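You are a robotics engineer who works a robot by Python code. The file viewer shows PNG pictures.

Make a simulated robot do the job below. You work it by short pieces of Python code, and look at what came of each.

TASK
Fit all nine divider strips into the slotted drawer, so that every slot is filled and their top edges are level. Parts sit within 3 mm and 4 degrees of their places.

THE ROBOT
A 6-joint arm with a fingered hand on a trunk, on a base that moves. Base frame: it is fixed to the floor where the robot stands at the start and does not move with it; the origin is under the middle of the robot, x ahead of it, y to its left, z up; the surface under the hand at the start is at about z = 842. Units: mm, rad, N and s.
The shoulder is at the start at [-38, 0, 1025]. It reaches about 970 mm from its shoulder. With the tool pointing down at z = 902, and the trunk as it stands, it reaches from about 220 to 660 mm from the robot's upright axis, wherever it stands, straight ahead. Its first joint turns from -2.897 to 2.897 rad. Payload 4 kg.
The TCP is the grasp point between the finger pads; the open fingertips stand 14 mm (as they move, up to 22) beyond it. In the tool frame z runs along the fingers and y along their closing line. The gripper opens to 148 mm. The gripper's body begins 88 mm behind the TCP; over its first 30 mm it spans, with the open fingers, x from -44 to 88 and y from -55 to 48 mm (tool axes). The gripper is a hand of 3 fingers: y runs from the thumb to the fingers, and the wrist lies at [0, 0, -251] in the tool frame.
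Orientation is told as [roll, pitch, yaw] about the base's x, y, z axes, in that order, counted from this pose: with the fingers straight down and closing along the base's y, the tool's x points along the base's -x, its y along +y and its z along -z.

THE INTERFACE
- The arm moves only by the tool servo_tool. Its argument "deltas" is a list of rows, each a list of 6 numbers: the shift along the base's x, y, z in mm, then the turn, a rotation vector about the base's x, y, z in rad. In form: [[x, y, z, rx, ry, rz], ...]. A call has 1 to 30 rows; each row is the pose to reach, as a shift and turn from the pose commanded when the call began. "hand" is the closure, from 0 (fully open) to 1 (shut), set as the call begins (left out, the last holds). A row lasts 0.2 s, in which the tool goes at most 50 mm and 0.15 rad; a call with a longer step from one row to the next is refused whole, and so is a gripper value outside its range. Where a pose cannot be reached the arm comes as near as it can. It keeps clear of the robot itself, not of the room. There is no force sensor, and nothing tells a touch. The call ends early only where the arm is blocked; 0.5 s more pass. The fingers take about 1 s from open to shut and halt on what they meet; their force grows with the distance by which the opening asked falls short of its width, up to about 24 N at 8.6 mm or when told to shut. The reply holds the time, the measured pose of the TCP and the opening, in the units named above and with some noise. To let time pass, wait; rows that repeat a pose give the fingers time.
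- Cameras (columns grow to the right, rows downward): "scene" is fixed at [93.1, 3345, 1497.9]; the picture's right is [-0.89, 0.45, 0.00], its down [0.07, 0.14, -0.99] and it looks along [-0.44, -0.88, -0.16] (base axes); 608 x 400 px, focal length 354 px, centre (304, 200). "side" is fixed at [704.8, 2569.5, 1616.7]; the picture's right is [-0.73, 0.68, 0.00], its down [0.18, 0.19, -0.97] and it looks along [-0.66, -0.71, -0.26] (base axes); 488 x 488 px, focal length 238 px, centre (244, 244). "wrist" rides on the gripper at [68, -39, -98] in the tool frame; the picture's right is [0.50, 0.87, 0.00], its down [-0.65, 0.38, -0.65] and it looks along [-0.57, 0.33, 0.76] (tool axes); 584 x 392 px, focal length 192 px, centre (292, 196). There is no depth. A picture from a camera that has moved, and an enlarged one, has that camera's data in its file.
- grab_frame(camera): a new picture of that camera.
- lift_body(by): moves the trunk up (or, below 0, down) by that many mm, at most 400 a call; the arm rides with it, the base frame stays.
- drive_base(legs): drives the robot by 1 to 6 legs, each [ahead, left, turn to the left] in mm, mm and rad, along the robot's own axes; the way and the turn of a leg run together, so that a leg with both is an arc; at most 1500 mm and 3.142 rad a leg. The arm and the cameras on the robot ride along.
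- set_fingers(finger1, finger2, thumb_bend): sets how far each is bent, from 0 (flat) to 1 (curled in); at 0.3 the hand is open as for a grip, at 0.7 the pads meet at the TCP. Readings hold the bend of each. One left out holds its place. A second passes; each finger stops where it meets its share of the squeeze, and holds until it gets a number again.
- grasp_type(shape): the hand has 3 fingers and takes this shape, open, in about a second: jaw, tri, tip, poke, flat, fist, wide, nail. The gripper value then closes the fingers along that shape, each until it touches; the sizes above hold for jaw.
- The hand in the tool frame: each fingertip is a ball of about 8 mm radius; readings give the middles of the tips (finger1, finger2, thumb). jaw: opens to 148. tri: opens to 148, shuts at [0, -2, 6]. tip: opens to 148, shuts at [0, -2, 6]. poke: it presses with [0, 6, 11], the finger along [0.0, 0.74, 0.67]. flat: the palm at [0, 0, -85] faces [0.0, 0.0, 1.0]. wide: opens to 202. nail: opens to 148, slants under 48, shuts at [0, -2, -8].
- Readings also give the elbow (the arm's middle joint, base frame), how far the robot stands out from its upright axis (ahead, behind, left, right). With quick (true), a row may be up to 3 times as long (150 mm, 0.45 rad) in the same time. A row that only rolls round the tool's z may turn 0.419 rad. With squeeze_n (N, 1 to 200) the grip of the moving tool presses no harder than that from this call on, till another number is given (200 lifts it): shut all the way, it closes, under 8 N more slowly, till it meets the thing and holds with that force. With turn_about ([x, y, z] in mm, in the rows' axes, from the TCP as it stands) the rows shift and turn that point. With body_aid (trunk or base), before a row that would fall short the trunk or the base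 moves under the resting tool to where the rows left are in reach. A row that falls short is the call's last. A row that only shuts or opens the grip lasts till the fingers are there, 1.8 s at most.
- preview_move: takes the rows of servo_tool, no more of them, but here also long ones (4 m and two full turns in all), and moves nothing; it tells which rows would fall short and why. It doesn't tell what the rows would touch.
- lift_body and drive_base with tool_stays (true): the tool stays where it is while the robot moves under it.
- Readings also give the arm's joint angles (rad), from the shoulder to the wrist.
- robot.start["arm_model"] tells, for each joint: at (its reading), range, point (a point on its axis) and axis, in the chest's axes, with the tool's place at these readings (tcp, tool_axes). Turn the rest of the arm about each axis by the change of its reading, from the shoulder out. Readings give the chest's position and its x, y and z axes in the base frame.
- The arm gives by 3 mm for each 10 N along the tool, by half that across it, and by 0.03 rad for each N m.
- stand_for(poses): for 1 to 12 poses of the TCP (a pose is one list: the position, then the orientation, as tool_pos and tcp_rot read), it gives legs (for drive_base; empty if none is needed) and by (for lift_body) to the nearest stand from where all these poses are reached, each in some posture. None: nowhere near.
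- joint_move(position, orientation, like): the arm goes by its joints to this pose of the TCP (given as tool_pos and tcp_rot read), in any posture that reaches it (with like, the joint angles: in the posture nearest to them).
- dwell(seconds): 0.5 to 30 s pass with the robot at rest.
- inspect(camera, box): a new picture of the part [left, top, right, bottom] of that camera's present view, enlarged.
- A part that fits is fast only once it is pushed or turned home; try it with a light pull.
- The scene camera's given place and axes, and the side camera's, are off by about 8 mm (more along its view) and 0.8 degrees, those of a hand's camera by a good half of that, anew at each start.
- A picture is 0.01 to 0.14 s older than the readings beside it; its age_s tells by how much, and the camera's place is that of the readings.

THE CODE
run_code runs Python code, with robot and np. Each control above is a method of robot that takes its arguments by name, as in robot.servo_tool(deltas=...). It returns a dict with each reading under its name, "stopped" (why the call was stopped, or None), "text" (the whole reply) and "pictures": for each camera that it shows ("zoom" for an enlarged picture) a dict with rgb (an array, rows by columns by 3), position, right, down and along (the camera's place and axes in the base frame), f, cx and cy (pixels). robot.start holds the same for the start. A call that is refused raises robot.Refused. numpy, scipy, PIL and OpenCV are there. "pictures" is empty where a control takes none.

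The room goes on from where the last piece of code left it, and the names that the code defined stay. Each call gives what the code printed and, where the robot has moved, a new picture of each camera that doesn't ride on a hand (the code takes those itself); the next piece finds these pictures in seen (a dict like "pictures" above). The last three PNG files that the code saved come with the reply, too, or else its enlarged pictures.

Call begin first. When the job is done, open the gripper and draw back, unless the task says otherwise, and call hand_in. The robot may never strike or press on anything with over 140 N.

Request:
begin()

```text
The code runs in /workdir/runs/start0.
t: 0.0
tool_pos: [289.9, -306.7, 1144.0]
tcp_rot: [0.001, -0.001, 0.0]
width: 148.1
shape: jaw
bend: [0.3, 0.3, 0.3]
fingertips: [[71.0, 41.4, 5.9], [-70.9, 41.2, 6.2], [0.4, -82.2, 6.3]]
joint angles: [0.88, 0.044, 0.0, 1.487, 0.147, 1.492, -2.454]
elbow: [66.9, -40.4, 1382.8]
trunk travel left (down, up): [-175.0, 142.0]
robot x, y, heading: [-2.2, 1.3, -0.006]
stands out: [373.0, 313.0, 357.0, 397.0]
chest position: [-68.3, 0.4, 1032.2]
chest axes: [[0.9823, 0.0, -0.1875], [0.0, 1.0, 0.0], [0.1875, 0.0, 0.9823]]
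at 0 s; pictures: scene, side
```

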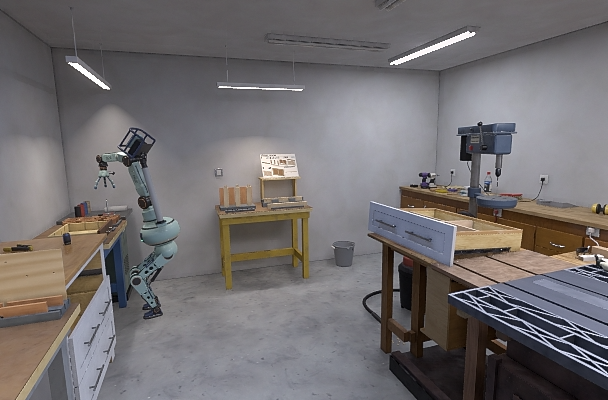

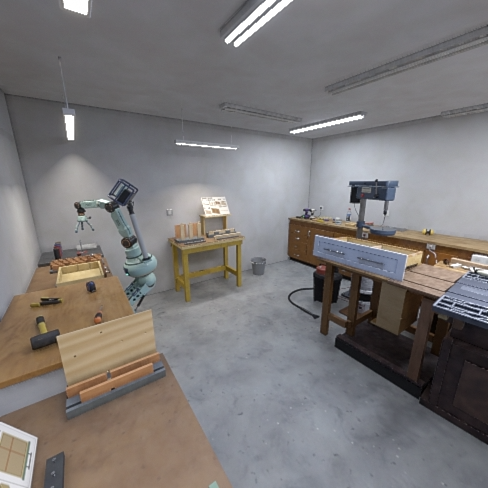

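```python
from PIL import Image
import json
print({k:v for k,v in robot.start.items() if k not in('pictures','text')})
def sv(p,name,scale=1):
    im=Image.fromarray(p['rgb'])
    if scale!=1: im=im.resize((int(im.width*scale),int(im.height*scale)),Image.LANCZOS)
    im.save(name)
r=robot.grab_frame(camera='wrist'); print(r['text']); p=r['pictures']['wrist']; sv(p,'w.png',2)
print({k:v for k,v in p.items() if k!='rgb'})
r=robot.inspect(camera='side',box=[20,220,140,320]); sv(r['pictures']['zoom'],'z1.png')
print({k:v for k,v in r['pictures']['zoom'].items() if k!='rgb'}, r['pictures']['zoom']['rgb'].shape)
r=robot.inspect(camera='scene',box=[30,170,150,260]); sv(r['pictures']['zoom'],'z2.png')
```

```text
{'stopped': None, 't': 0.0, 'tool_pos': [289.9, -306.7, 1144.0], 'tcp_rot': [0.001, -0.001, 0.0], 'width': 148.1, 'shape': 'jaw', 'bend': [0.3, 0.3, 0.3], 'fingertips': [[71.0, 41.4, 5.9], [-70.9, 41.2, 6.2], [0.4, -82.2, 6.3]], 'joint angles': [0.88, 0.044, 0.0, 1.487, 0.147, 1.492, -2.454], 'elbow': [66.9, -40.4, 1382.8], 'trunk travel left (down, up)': [-175.0, 142.0], 'robot x, y, heading': [-2.2, 1.3, -0.006], 'stands out': [373.0, 313.0, 357.0, 397.0], 'chest position': [-68.3, 0.4, 1032.2], 'chest axes': [[0.9823, 0.0, -0.1875], [0.0, 1.0, 0.0], [0.1875, 0.0, 0.9823]], 'arm_model': {'at': [0.88, 0.04294, 0.0, 1.48615, 0.14591, 1.49191, -2.45376], 'range': [[-2.86234, 2.86234], [-1.46608, 2.05949], [0.0, 0.0], [0.03491, 2.56563], [-2.86234, 2.86234], [-2.00713, 2.00713], [-3.00197, 3.00197]], 'point': [[30.0, 0.0, -167.5], [30.0, 0.0, 0.0], [33.1, -3.7, 112.2], [64.5, -41.7, 372.4], [133.9, -125.6, 415.0], [283.5, -306.6, 424.8], [296.6, -306.6, 356.0]], 'axis': [[0.0, 0.0, -1.0], [0.7707, 0.6372, 0.0], [0.0, 0.0, 0.0], [0.7707, 0.6372, 0.0], [0.6366, -0.7701, 0.0416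], [0.7587, 0.635, 0.1452], [0.188, 0.0, -0.9822]], 'slides': [False, False, False, False, False, False, False], 'tcp': [330.6, -306.6, 178.6], 'tool_axes': [[-0.9822, -0.0002, -0.188], [-0.0002, 1.0, 0.0], [0.188, 0.0, -0.9822]]}}
taken
{'position': array([ 223.7, -346.6, 1241.3]), 'right': array([-5.019e-01,  8.649e-01, -6.000e-04]), 'down': array([0.6541, 0.38  , 0.6541]), 'along': array([ 0.5659,  0.3279, -0.7564]), 'f': 192.0, 'cx': 292.0, 'cy': 196.0, 'age_s': 0.034}
{'position': array([ 704.8, 2569.5, 1616.7]), 'right': array([-0.7332,  0.68  ,  0.    ]), 'down': array([ 0.177 ,  0.1908, -0.9655]), 'along': array([-0.6566, -0.7079, -0.2603]), 'f': 967.3, 'cx': 910.9, 'cy': 138.3, 'age_s': 0.079} (488, 488, 3)
at 0 s; pictures: w.png, z1.png, z2.png
```

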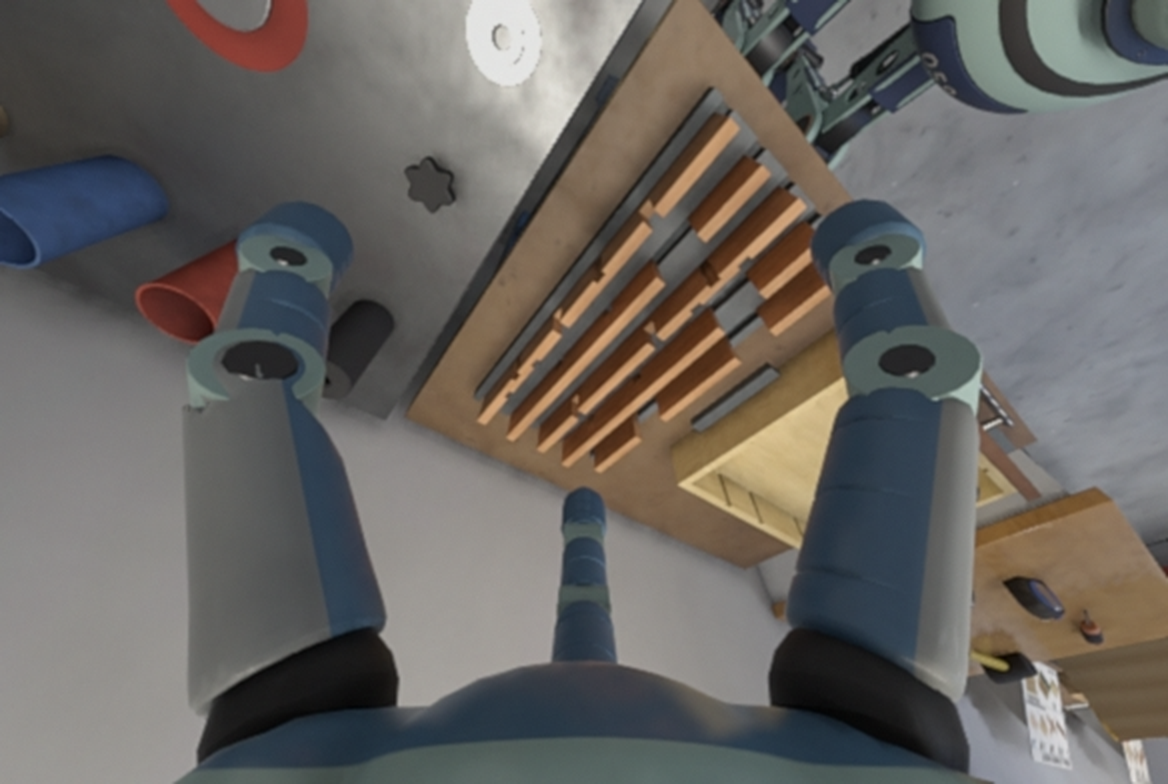

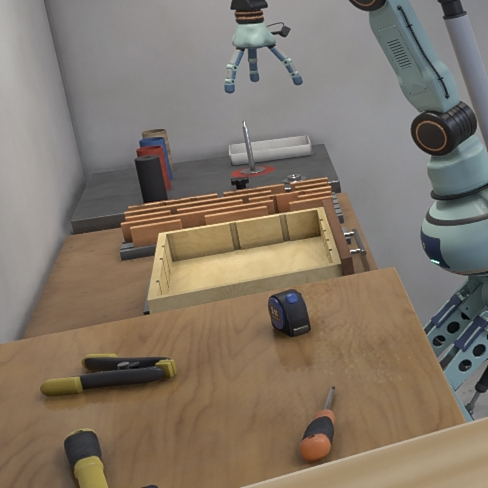

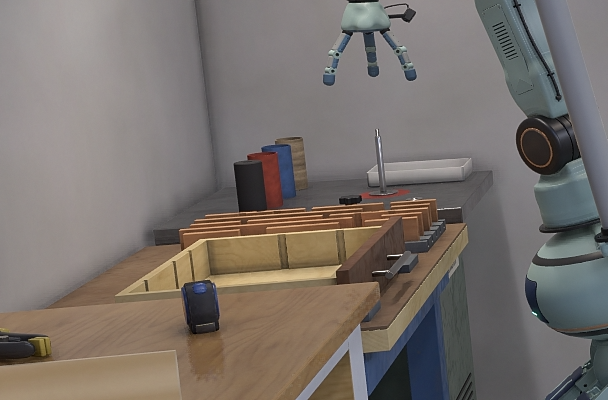

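```python
import cv2, time
from scipy.spatial.transform import Rotation as Rot
R0=np.diag([-1.,1,-1])
def Rof(rpy): return Rot.from_euler('xyz',rpy).as_matrix()@R0
def rpyof(R): return Rot.from_matrix(R@R0.T).as_euler('xyz')
def proj(p,P):
    P=np.asarray(P,float); d=P-p['position']
    z=d@p['along']
    return np.stack([p['cx']+p['f']*(d@p['right'])/z, p['cy']+p['f']*(d@p['down'])/z],-1),z
def ray(p,u,v):
    d=p['along']+p['right']*(u-p['cx'])/p['f']+p['down']*(v-p['cy'])/p['f']
    return d/np.linalg.norm(d)
def onz(p,u,v,z):
    d=ray(p,u,v); return p['position']+d*(z-p['position'][2])/d[2]
def zoom(box,cam='wrist'):
    return robot.inspect(camera=cam,box=[float(b) for b in box])['pictures']['zoom']
z=zoom([230,30,430,240]); print(z['rgb'].shape,z['f'],z['cx'],z['cy']); sv(z,'a.png',2)
for uv in [(355,45),(238,199),(340,242),(375,284),(205,208)]:
    print(uv,onz(p,*uv,842),onz(p,*uv,900))
z=zoom([140,150,260,250],'side'); sv(z,'b.png',2)
z=zoom([0,400,90,488],'side'); sv(z,'c.png',2)
```

```text
(392, 584, 3) 358.5 221.1 309.9
(355, 45) [ 188.13477409 -248.31866596  842.        ] [ 193.30077235 -262.594442    900.        ]
(238, 199) [ 607.62168911 -298.11499915  842.        ] [ 551.85545328 -305.15764891  900.        ]
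(340, 242) [621.20127951  76.2171956  842.        ] [563.46255121  14.80122429 900.        ]
(375, 284) [790.69063212 418.98773191 842.        ] [708.33286437 307.78290233 900.        ]
(205, 208) [ 689.41043281 -369.07467985  842.        ] [ 621.76403886 -365.81013833  900.        ]
at 0 s; pictures: a.png, b.png, c.png
```

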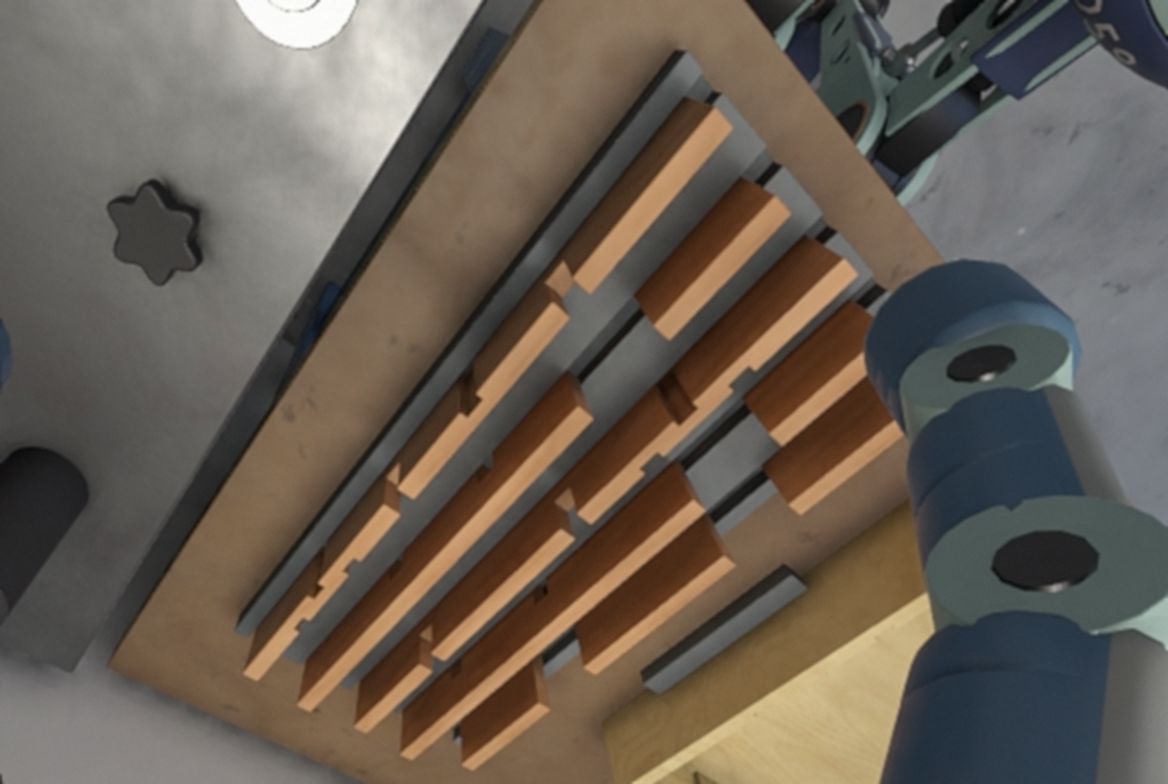

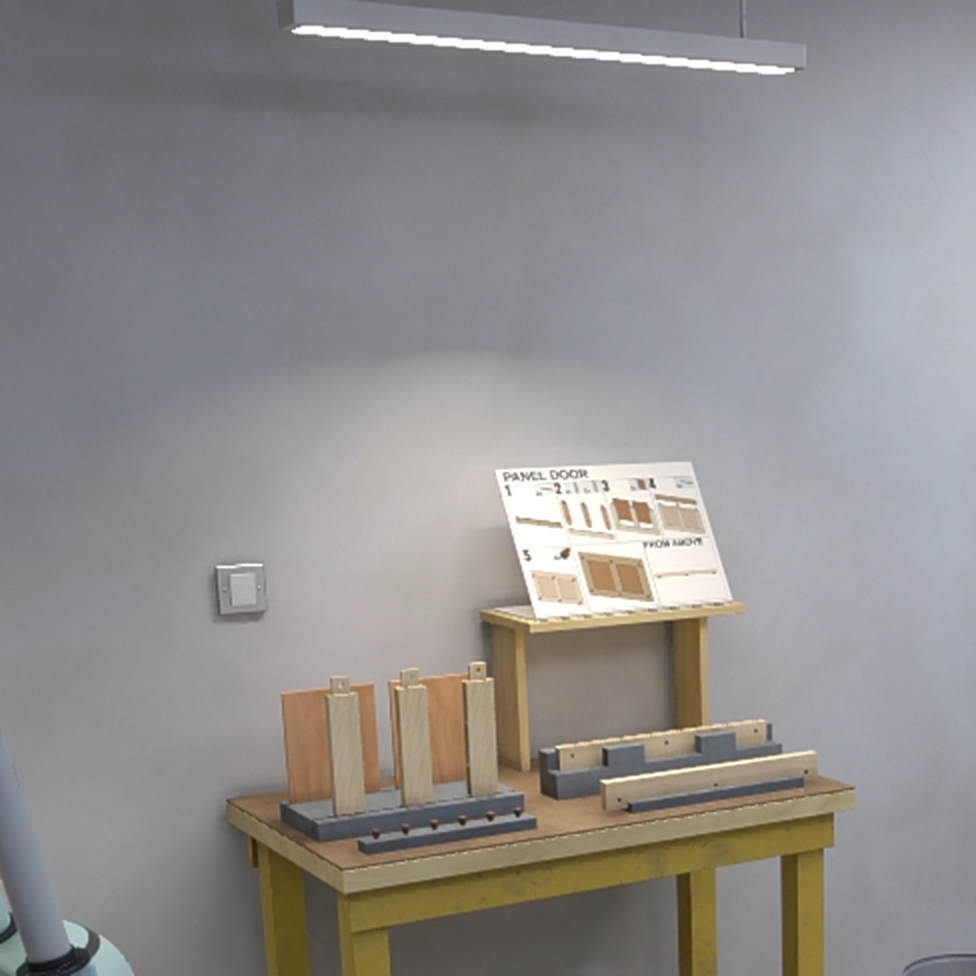

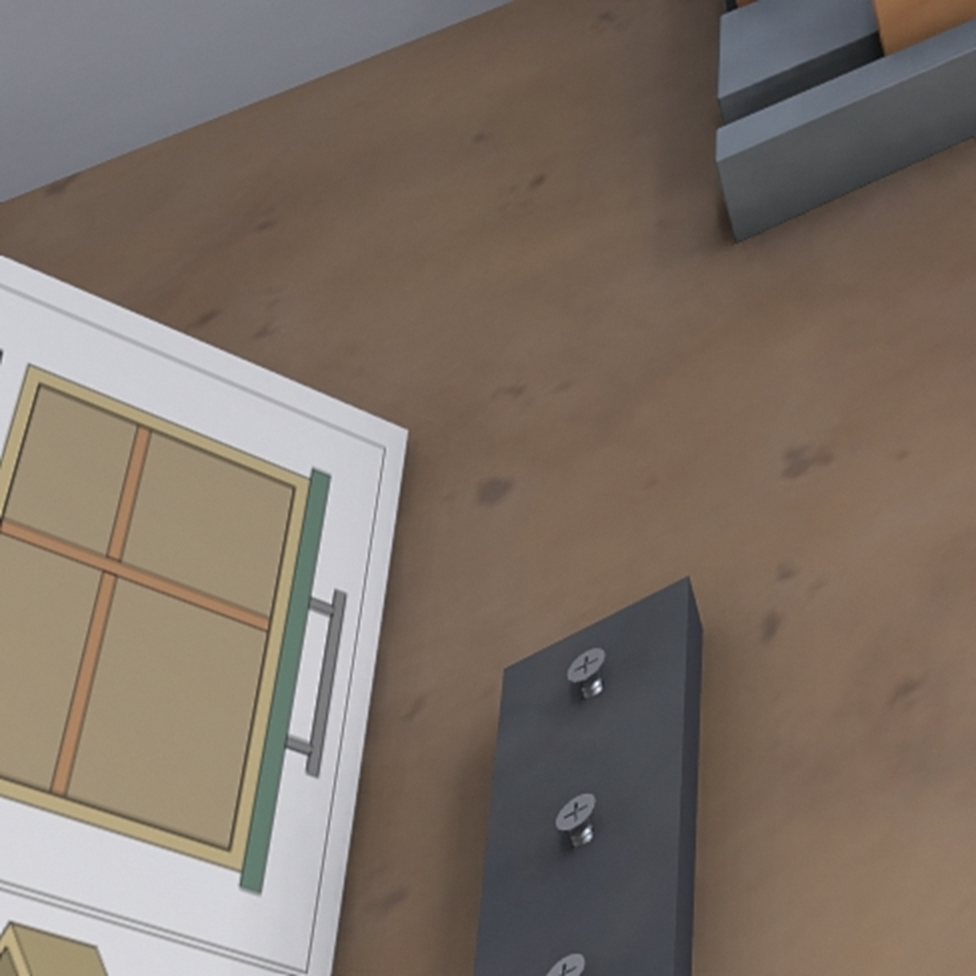

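```python
S={'pos':np.array(robot.start['tool_pos'],float),'R':Rof([0,0,0]),'last':robot.start}
def upd(r):
    S['last']=r; return r
def meas(r=None):
    r=r or S['last']; return np.array(r['tool_pos'],float),Rof(r['tcp_rot'])
def resync():
    S['pos'],S['R']=meas()
def brief(r):
    print('t',r['t'],'pos',r['tool_pos'],'rot',r['tcp_rot'],'w',r['width'],'stop',r['stopped'])
def mkrows(pos,R,step=40,astep=0.12,n=None):
    dp=np.asarray(pos,float)-S['pos']; rv=Rot.from_matrix(R@S['R'].T).as_rotvec()
    n=n or int(max(1,np.ceil(np.linalg.norm(dp)/step),np.ceil(np.linalg.norm(rv)/astep)))
    return [list(np.r_[dp*(i/n),rv*(i/n)]) for i in range(1,n+1)]
def go(pos=None,R=None,step=40,astep=0.12,hold=0,quiet=False,**kw):
    pos=S['pos'].copy() if pos is None else np.asarray(pos,float)
    R=S['R'] if R is None else R
    while True:
        rows=mkrows(pos,R,step,astep)
        done=len(rows)<=30
        rows=rows[:30]
        if done and hold: rows=(rows+[rows[-1]]*hold)[:30]
        r=upd(robot.servo_tool(deltas=[[float(x) for x in w] for w in rows],**kw))
        w=np.array(rows[-1])
        S['pos']=S['pos']+w[:3]; S['R']=Rot.from_rotvec(w[3:]).as_matrix()@S['R']
        if r['stopped']:
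            print('STOPPED',r['text']); resync(); break
        if done: break
    if not quiet: brief(r)
    return r
def prev(pos,R):
    return robot.preview_move(deltas=[[float(x) for x in w] for w in mkrows(pos,R)][:30])['text']
def grab(name=None,scale=2):
    p=robot.grab_frame(camera='wrist')['pictures']['wrist']
    if name: sv(p,name,scale)
    return p
print(prev([400,-100,1150],Rof([0,0,0])))
r=go([350,-60,1150],Rof([0,0,0])); print(r['text'])
p=grab('w.png')
```

```text
every row is in reach
fingertips at the last pose, as now bent (base frame): [[330.0, -59.0, 1144.0], [472.0, -59.0, 1144.0], [401.0, -182.0, 1144.0]]
t 1.9 pos [351.6, -59.7, 1149.4] rot [-0.005, 0.0, 0.0] w 148.1 stop None
t: 1.9
tool_pos: [351.6, -59.7, 1149.4]
tcp_rot: [-0.005, 0.0, 0.0]
width: 148.1
shape: jaw
bend: [0.3, 0.3, 0.3]
fingertips: [[71.0, 41.4, 5.9], [-70.9, 41.2, 6.2], [0.4, -82.2, 6.3]]
joint angles: [0.18, -0.162, 0.0, 1.649, 0.03, 1.468, -1.751]
elbow: [8.4, 2.8, 1399.9]
joints allow a turn about the tool's z of: [4.712, -1.222]
trunk travel left (down, up): [-175.0, 142.0]
robot x, y, heading: [-2.2, 1.3, -0.006]
stands out: [435.0, 313.0, 356.0, 260.0]
chest position: [-68.1, 0.3, 1032.2]
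chest axes: [[0.9822, 0.0, -0.1876], [0.0, 1.0, 0.0001], [0.1876, -0.0001, 0.9822]]
at 2 s; pictures: scene, side, w.png
```

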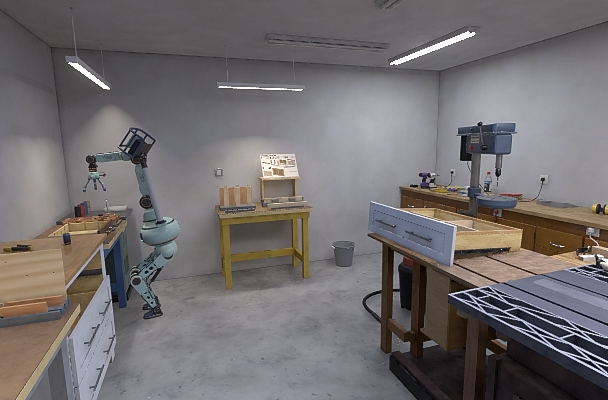

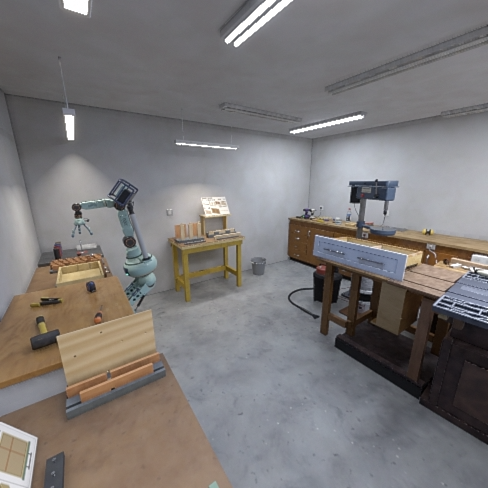

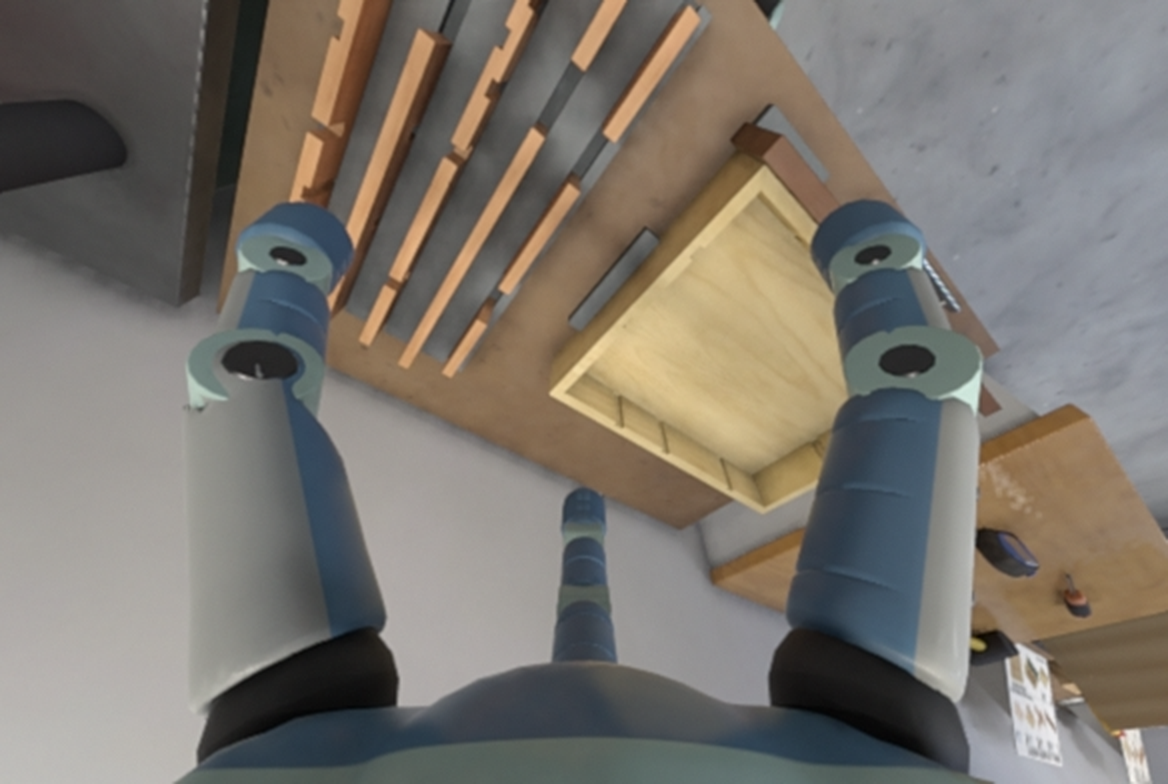

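```python
def ortho(p,z,x0,x1,y0,y1,s=2,grid=50,name=None):
    # picture: up = +x, left = +y
    xs=x1-(np.arange(int((x1-x0)*s))+.5)/s; ys=y1-(np.arange(int((y1-y0)*s))+.5)/s
    X,Y=np.meshgrid(xs,ys,indexing='ij')
    uv,d=proj(p,np.stack([X,Y,np.full_like(X,z)],-1))
    uv[d<=0]=-100
    im=cv2.remap(p['rgb'],(uv[...,0]-.5).astype('f4'),(uv[...,1]-.5).astype('f4'),cv2.INTER_CUBIC)
    im=np.ascontiguousarray(im)
    if grid:
        for x in np.arange(np.ceil(x0/grid)*grid,x1,grid):
            v=int((x1-x)*s); cv2.line(im,(0,v),(12,v),(255,0,0),1); cv2.putText(im,'%d'%x,(14,v+4),0,.4,(255,255,0),1)
            for y in np.arange(np.ceil(y0/grid)*grid,y1,grid):
                u=int((y1-y)*s); cv2.drawMarker(im,(u,v),(0,0,255),cv2.MARKER_CROSS,5,1)
        for y in np.arange(np.ceil(y0/grid)*grid,y1,grid):
            u=int((y1-y)*s); cv2.line(im,(u,0),(u,12),(255,0,0),1); cv2.putText(im,'%d'%y,(u-12,24),0,.4,(255,255,0),1)
    if name: Image.fromarray(im).save(name)
    return im
V={}
V['a']=p
r=go([400,130,1150],Rof([0,0,0]))
V['b']=p=grab('w.png')
```

```text
t 3.5 pos [401.2, 130.3, 1150.8] rot [-0.003, 0.0, -0.001] w 148.1 stop None
at 4 s; pictures: scene, side, w.png
```

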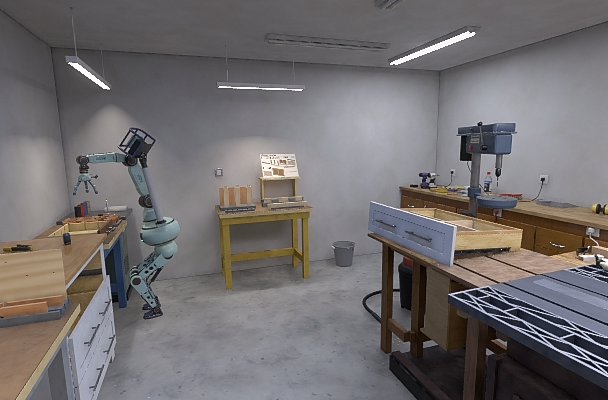

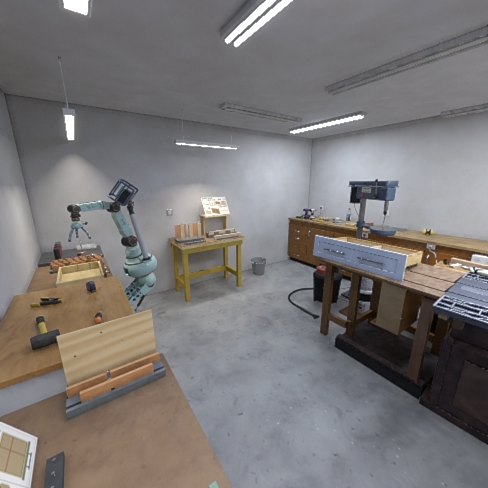

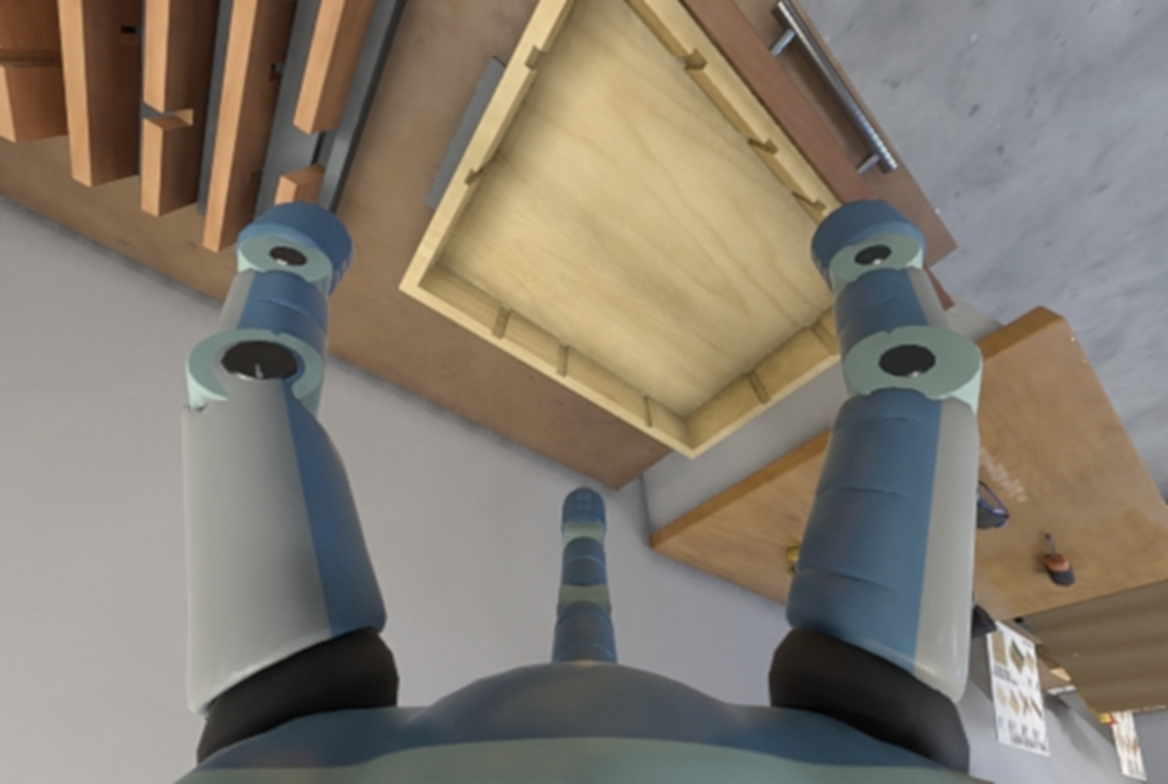

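```python
def hires(k=3,box=(0,0,584,392),name=None):
    tw,th=584/k,392/k
    x0,y0,x1,y1=box
    nx=int(np.ceil((x1-x0)/(tw*0.97))); ny=int(np.ceil((y1-y0)/(th*0.97)))
    W,H=int((x1-x0)*k),int((y1-y0)*k)
    out=np.zeros((H,W,3),np.uint8); poss=[];ax=[]
    for j in range(ny):
        for i in range(nx):
            l=x0+(max(0,x1-x0-tw)*i/(nx-1) if nx>1 else 0); t=y0+(max(0,y1-y0-th)*j/(ny-1) if ny>1 else 0)
            l=min(l,584-tw); t=min(t,392-th)
            z=zoom([l,t,l+tw,t+th])
            a=192*k/z['f']
            # out pixel (edge coords) = (292-x0)*k + a*(u-cx)
            bx=(292-x0)*k-a*z['cx']; by=(196-y0)*k-a*z['cy']
            M=np.array([[a,0,bx+.5*a-.5],[0,a,by+.5*a-.5]])
            w=cv2.warpAffine(z['rgb'],M,(W,H),flags=cv2.INTER_CUBIC,borderMode=cv2.BORDER_REPLICATE)
            m=cv2.warpAffine(np.ones(z['rgb'].shape[:2],np.uint8),M,(W,H),flags=cv2.INTER_NEAREST)>0
            out[m]=w[m]; poss.append(z['position']); ax.append([z['right'],z['down'],z['along']])
    ax=np.mean(ax,0)
    p=dict(rgb=out,position=np.mean(poss,0),right=ax[0],down=ax[1],along=ax[2],f=192.*k,cx=(292-x0)*k,cy=(196-y0)*k,sd=np.std(poss,0),cmd=(S['pos'].copy(),S['R'].copy()),meas=meas(),k=k,box=box)
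    if name: Image.fromarray(out).save(name)
    return p
t0=time.time()
p=hires(4,(150,0,480,250),'h.png'); print(time.time()-t0,p['sd'],p['position'],p['rgb'].shape)
V['b']=p
ortho(p,905,150,720,-50,450,2,name='o.png');
```

```text
8.82190990447998 [5.68434189e-14 1.42108547e-14 2.27373675e-13] [ 333.1   90.4 1248.9] (1000, 1320, 3)
at 4 s; pictures: h.png, o.png
```

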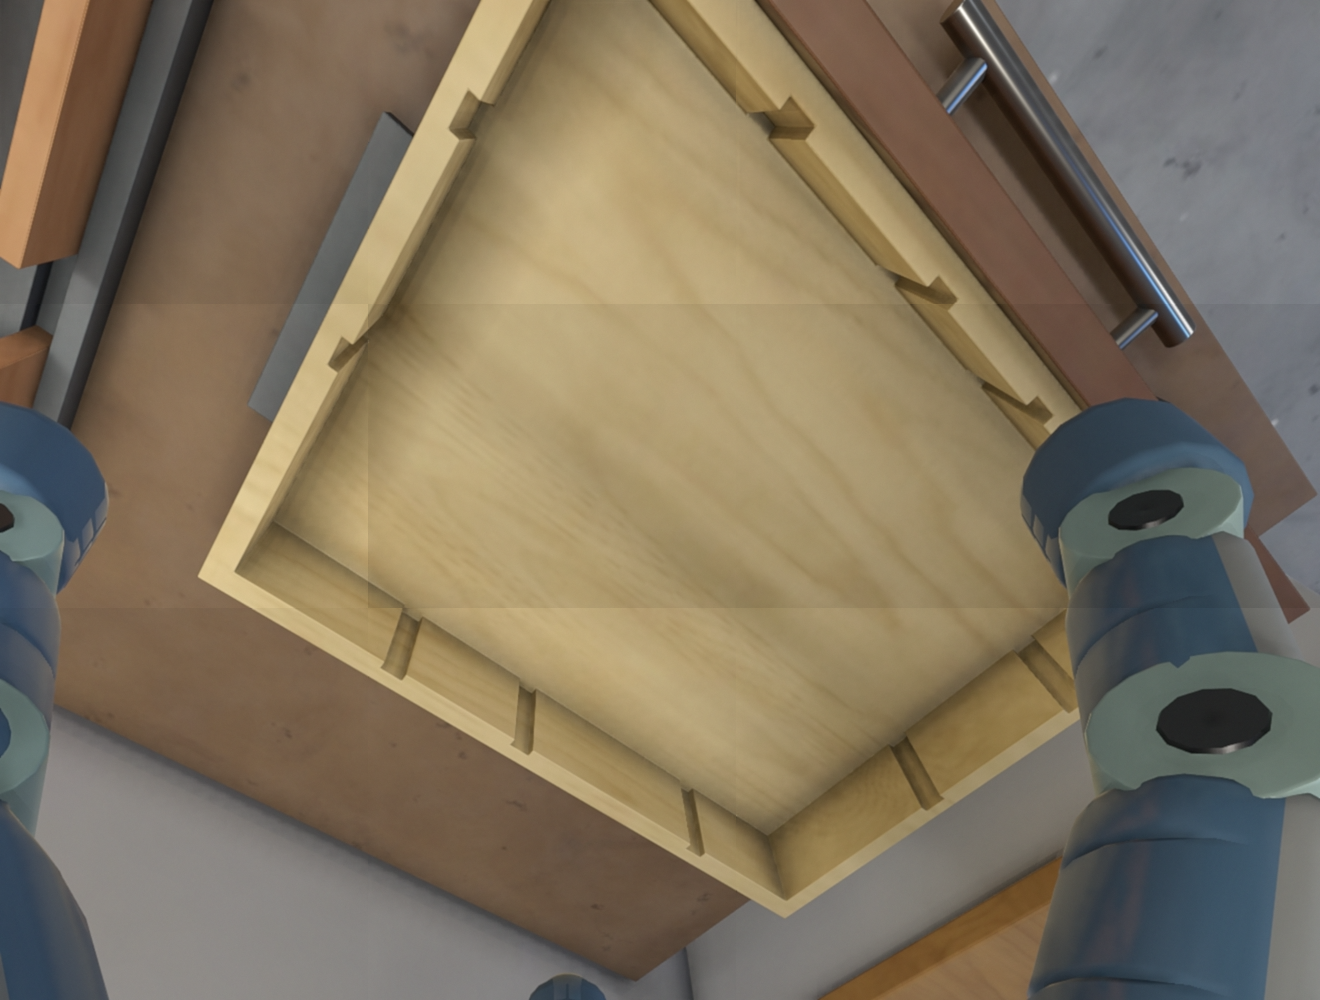

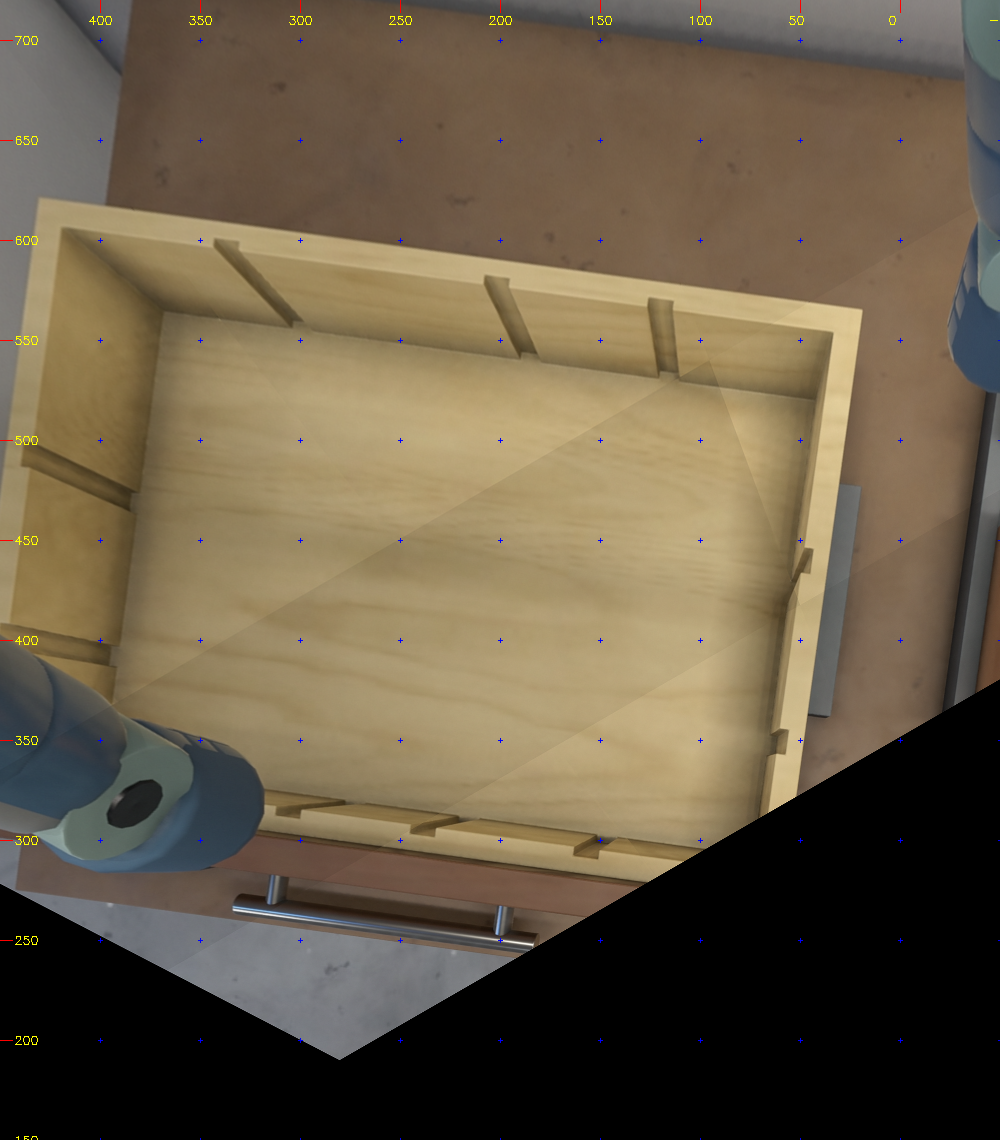

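```python
for i in range(6):
    r=upd(robot.dwell(seconds=0.5)); q=grab()
    print(r['tool_pos'],r['tcp_rot'],r['joint angles'],q['position'],q['along'],q['right'])
r=go([350,-170,1130],Rof([0,0,0]))
V['c']=p=hires(4,(120,0,440,250),'h.png')
ortho(p,900,150,720,-350,100,2,name='o.png');
```

```text
[401.3, 130.3, 1150.8] [-0.002, 0.0, -0.001] [-0.347, 0.017, 0.0, 1.435, -0.065, 1.511, -1.227] [ 333.1   90.2 1248.8] [ 0.566   0.3268 -0.7569] [-5.000e-01  8.661e-01  1.000e-04]
[401.2, 130.3, 1150.8] [-0.002, 0.0, -0.001] [-0.347, 0.017, 0.0, 1.435, -0.065, 1.511, -1.227] [ 333.    90.2 1248.8] [ 0.5659  0.3269 -0.7569] [-5.000e-01  8.661e-01  1.000e-04]
[401.2, 130.3, 1150.8] [-0.002, 0.0, -0.001] [-0.347, 0.017, 0.0, 1.435, -0.065, 1.511, -1.227] [ 333.    90.2 1248.8] [ 0.5659  0.3269 -0.7569] [-5.00e-01  8.66e-01  1.00e-04]
[401.2, 130.3, 1150.8] [-0.002, 0.0, -0.001] [-0.347, 0.017, 0.0, 1.435, -0.065, 1.511, -1.227] [ 333.    90.2 1248.8] [ 0.5659  0.3269 -0.7569] [-5.000e-01  8.661e-01  1.000e-04]
[401.2, 130.3, 1150.8] [-0.002, 0.0, -0.001] [-0.347, 0.017, 0.0, 1.435, -0.065, 1.511, -1.227] [ 333.    90.2 1248.8] [ 0.5659  0.3269 -0.7569] [-5.000e-01  8.661e-01  1.000e-04]
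[401.2, 130.3, 1150.8] [-0.002, 0.0, -0.001] [-0.347, 0.017, 0.0, 1.435, -0.065, 1.511, -1.227] [ 333.    90.2 1248.8] [ 0.5659  0.3269 -0.7569] [-5.000e-01  8.661e-01  1.000e-04]
t 8.7 pos [349.2, -169.7, 1130.0] rot [0.003, 0.0, -0.001] w 148.1 stop None
at 9 s; pictures: scene, side, h.png, o.png
```

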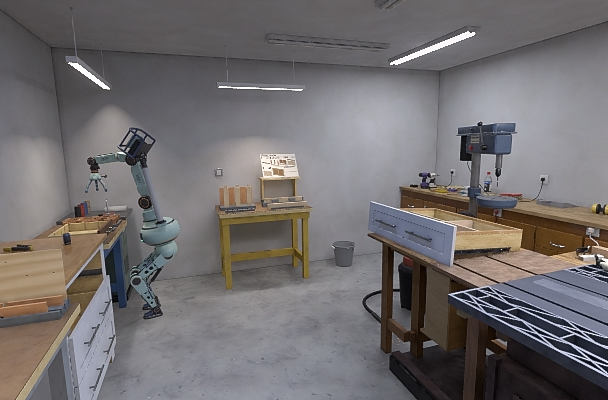

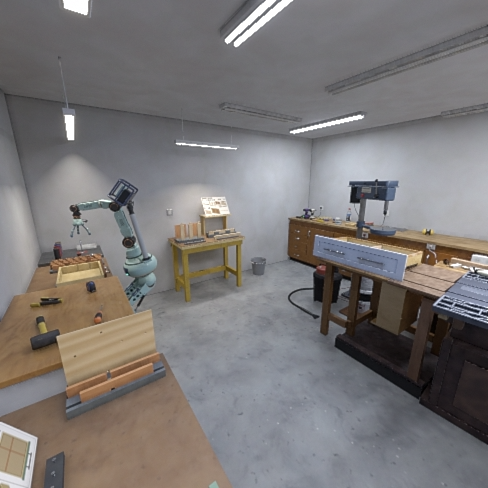

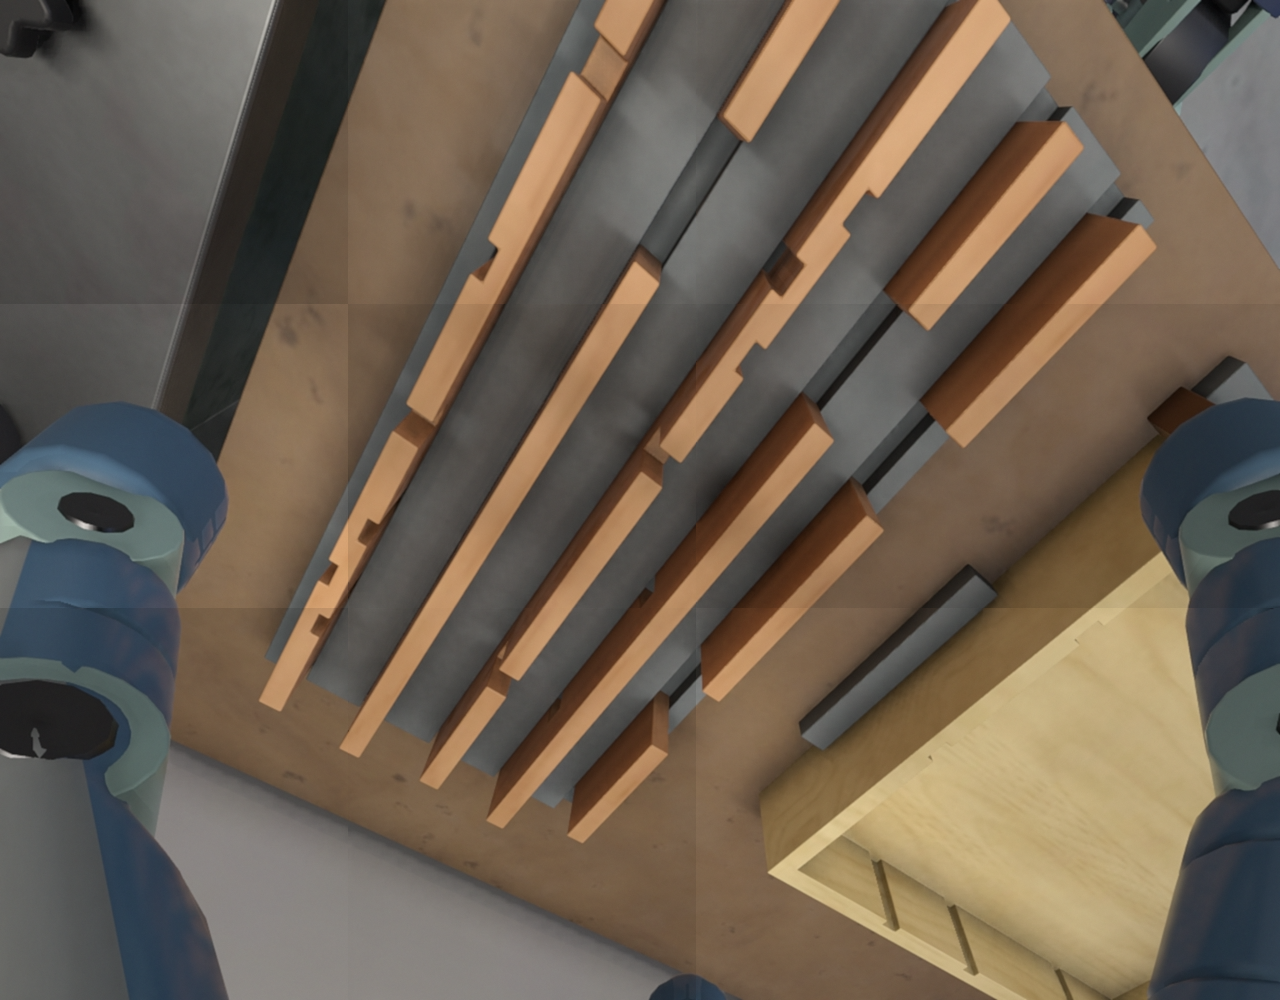

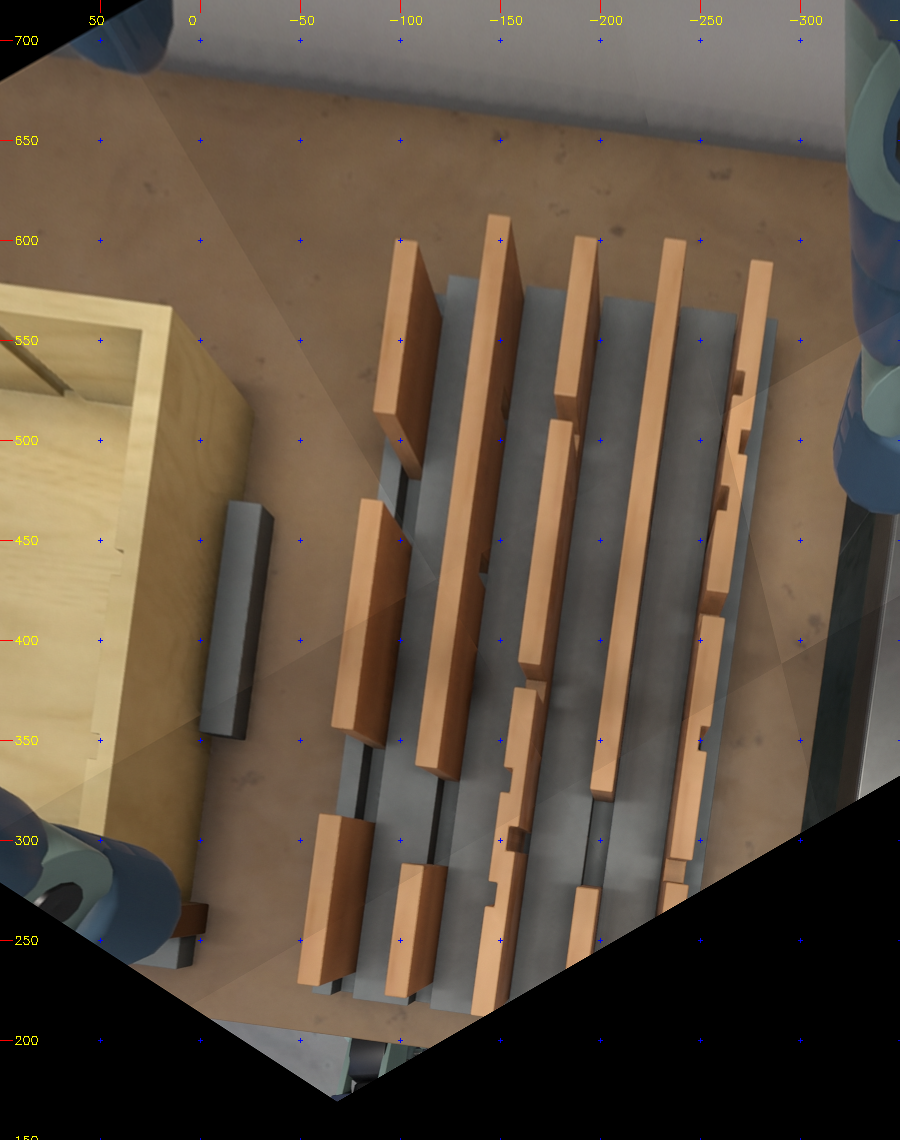

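```python
import pickle
def viewpose(T,yaw,h,k=0.5):
    d=np.array([np.cos(yaw+np.pi/6),np.sin(yaw+np.pi/6),0])
    return np.array(T,float)-(k*h-78)*d+np.array([0,0,h-98]),Rof([0,0,yaw])
def goyaw(pos,yaw,**kw):
    # turn by explicit yaw so that the wrist never wraps
    y0=S.get('yaw',0.)
    n=int(np.ceil(abs(yaw-y0)/2.5)) or 1
    p0=S['pos'].copy()
    for i in range(1,n+1):
        r=go(p0+(np.array(pos)-p0)*i/n,Rof([0,0,y0+(yaw-y0)*i/n]),**kw)
    S['yaw']=yaw
    return r
DC=[440,235,905]; RC=[400,-170,900]
for nm,T,yaw,h in [('r1',RC,-1.6,300),('d1',DC,-1.6,300),('d2',DC,-3.0,280),('r2',RC,-3.0,280)]:
    pos,R=viewpose(T,yaw,h)
    r=goyaw(pos,yaw); upd(robot.dwell(seconds=0.5)); print(r['joint angles'])
    V[nm]=hires(3,(100,0,484,260),nm+'.png')
```

```text
t 12.0 pos [366.6, -106.0, 1100.7] rot [0.002, -0.003, -1.606] w 148.1 stop None
[0.305, -0.086, 0.0, 1.705, 0.056, 1.34, -0.278]
t 15.1 pos [406.0, 298.4, 1108.0] rot [0.0, -0.006, -1.605] w 148.1 stop None
[-0.677, 0.271, 0.0, 1.236, -0.122, 1.491, 0.712]
t 18.4 pos [486.9, 274.3, 1086.6] rot [-0.005, 0.001, -3.0] w 148.1 stop None
[-0.536, 0.447, 0.0, 0.986, -0.091, 1.545, 1.96]
t 21.5 pos [447.6, -132.4, 1084.1] rot [-0.007, 0.002, -2.998] w 148.1 stop None
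[0.311, 0.152, 0.0, 1.44, 0.066, 1.374, 1.108]
at 22 s; pictures: scene, side, d1.png, d2.png, r2.png
```

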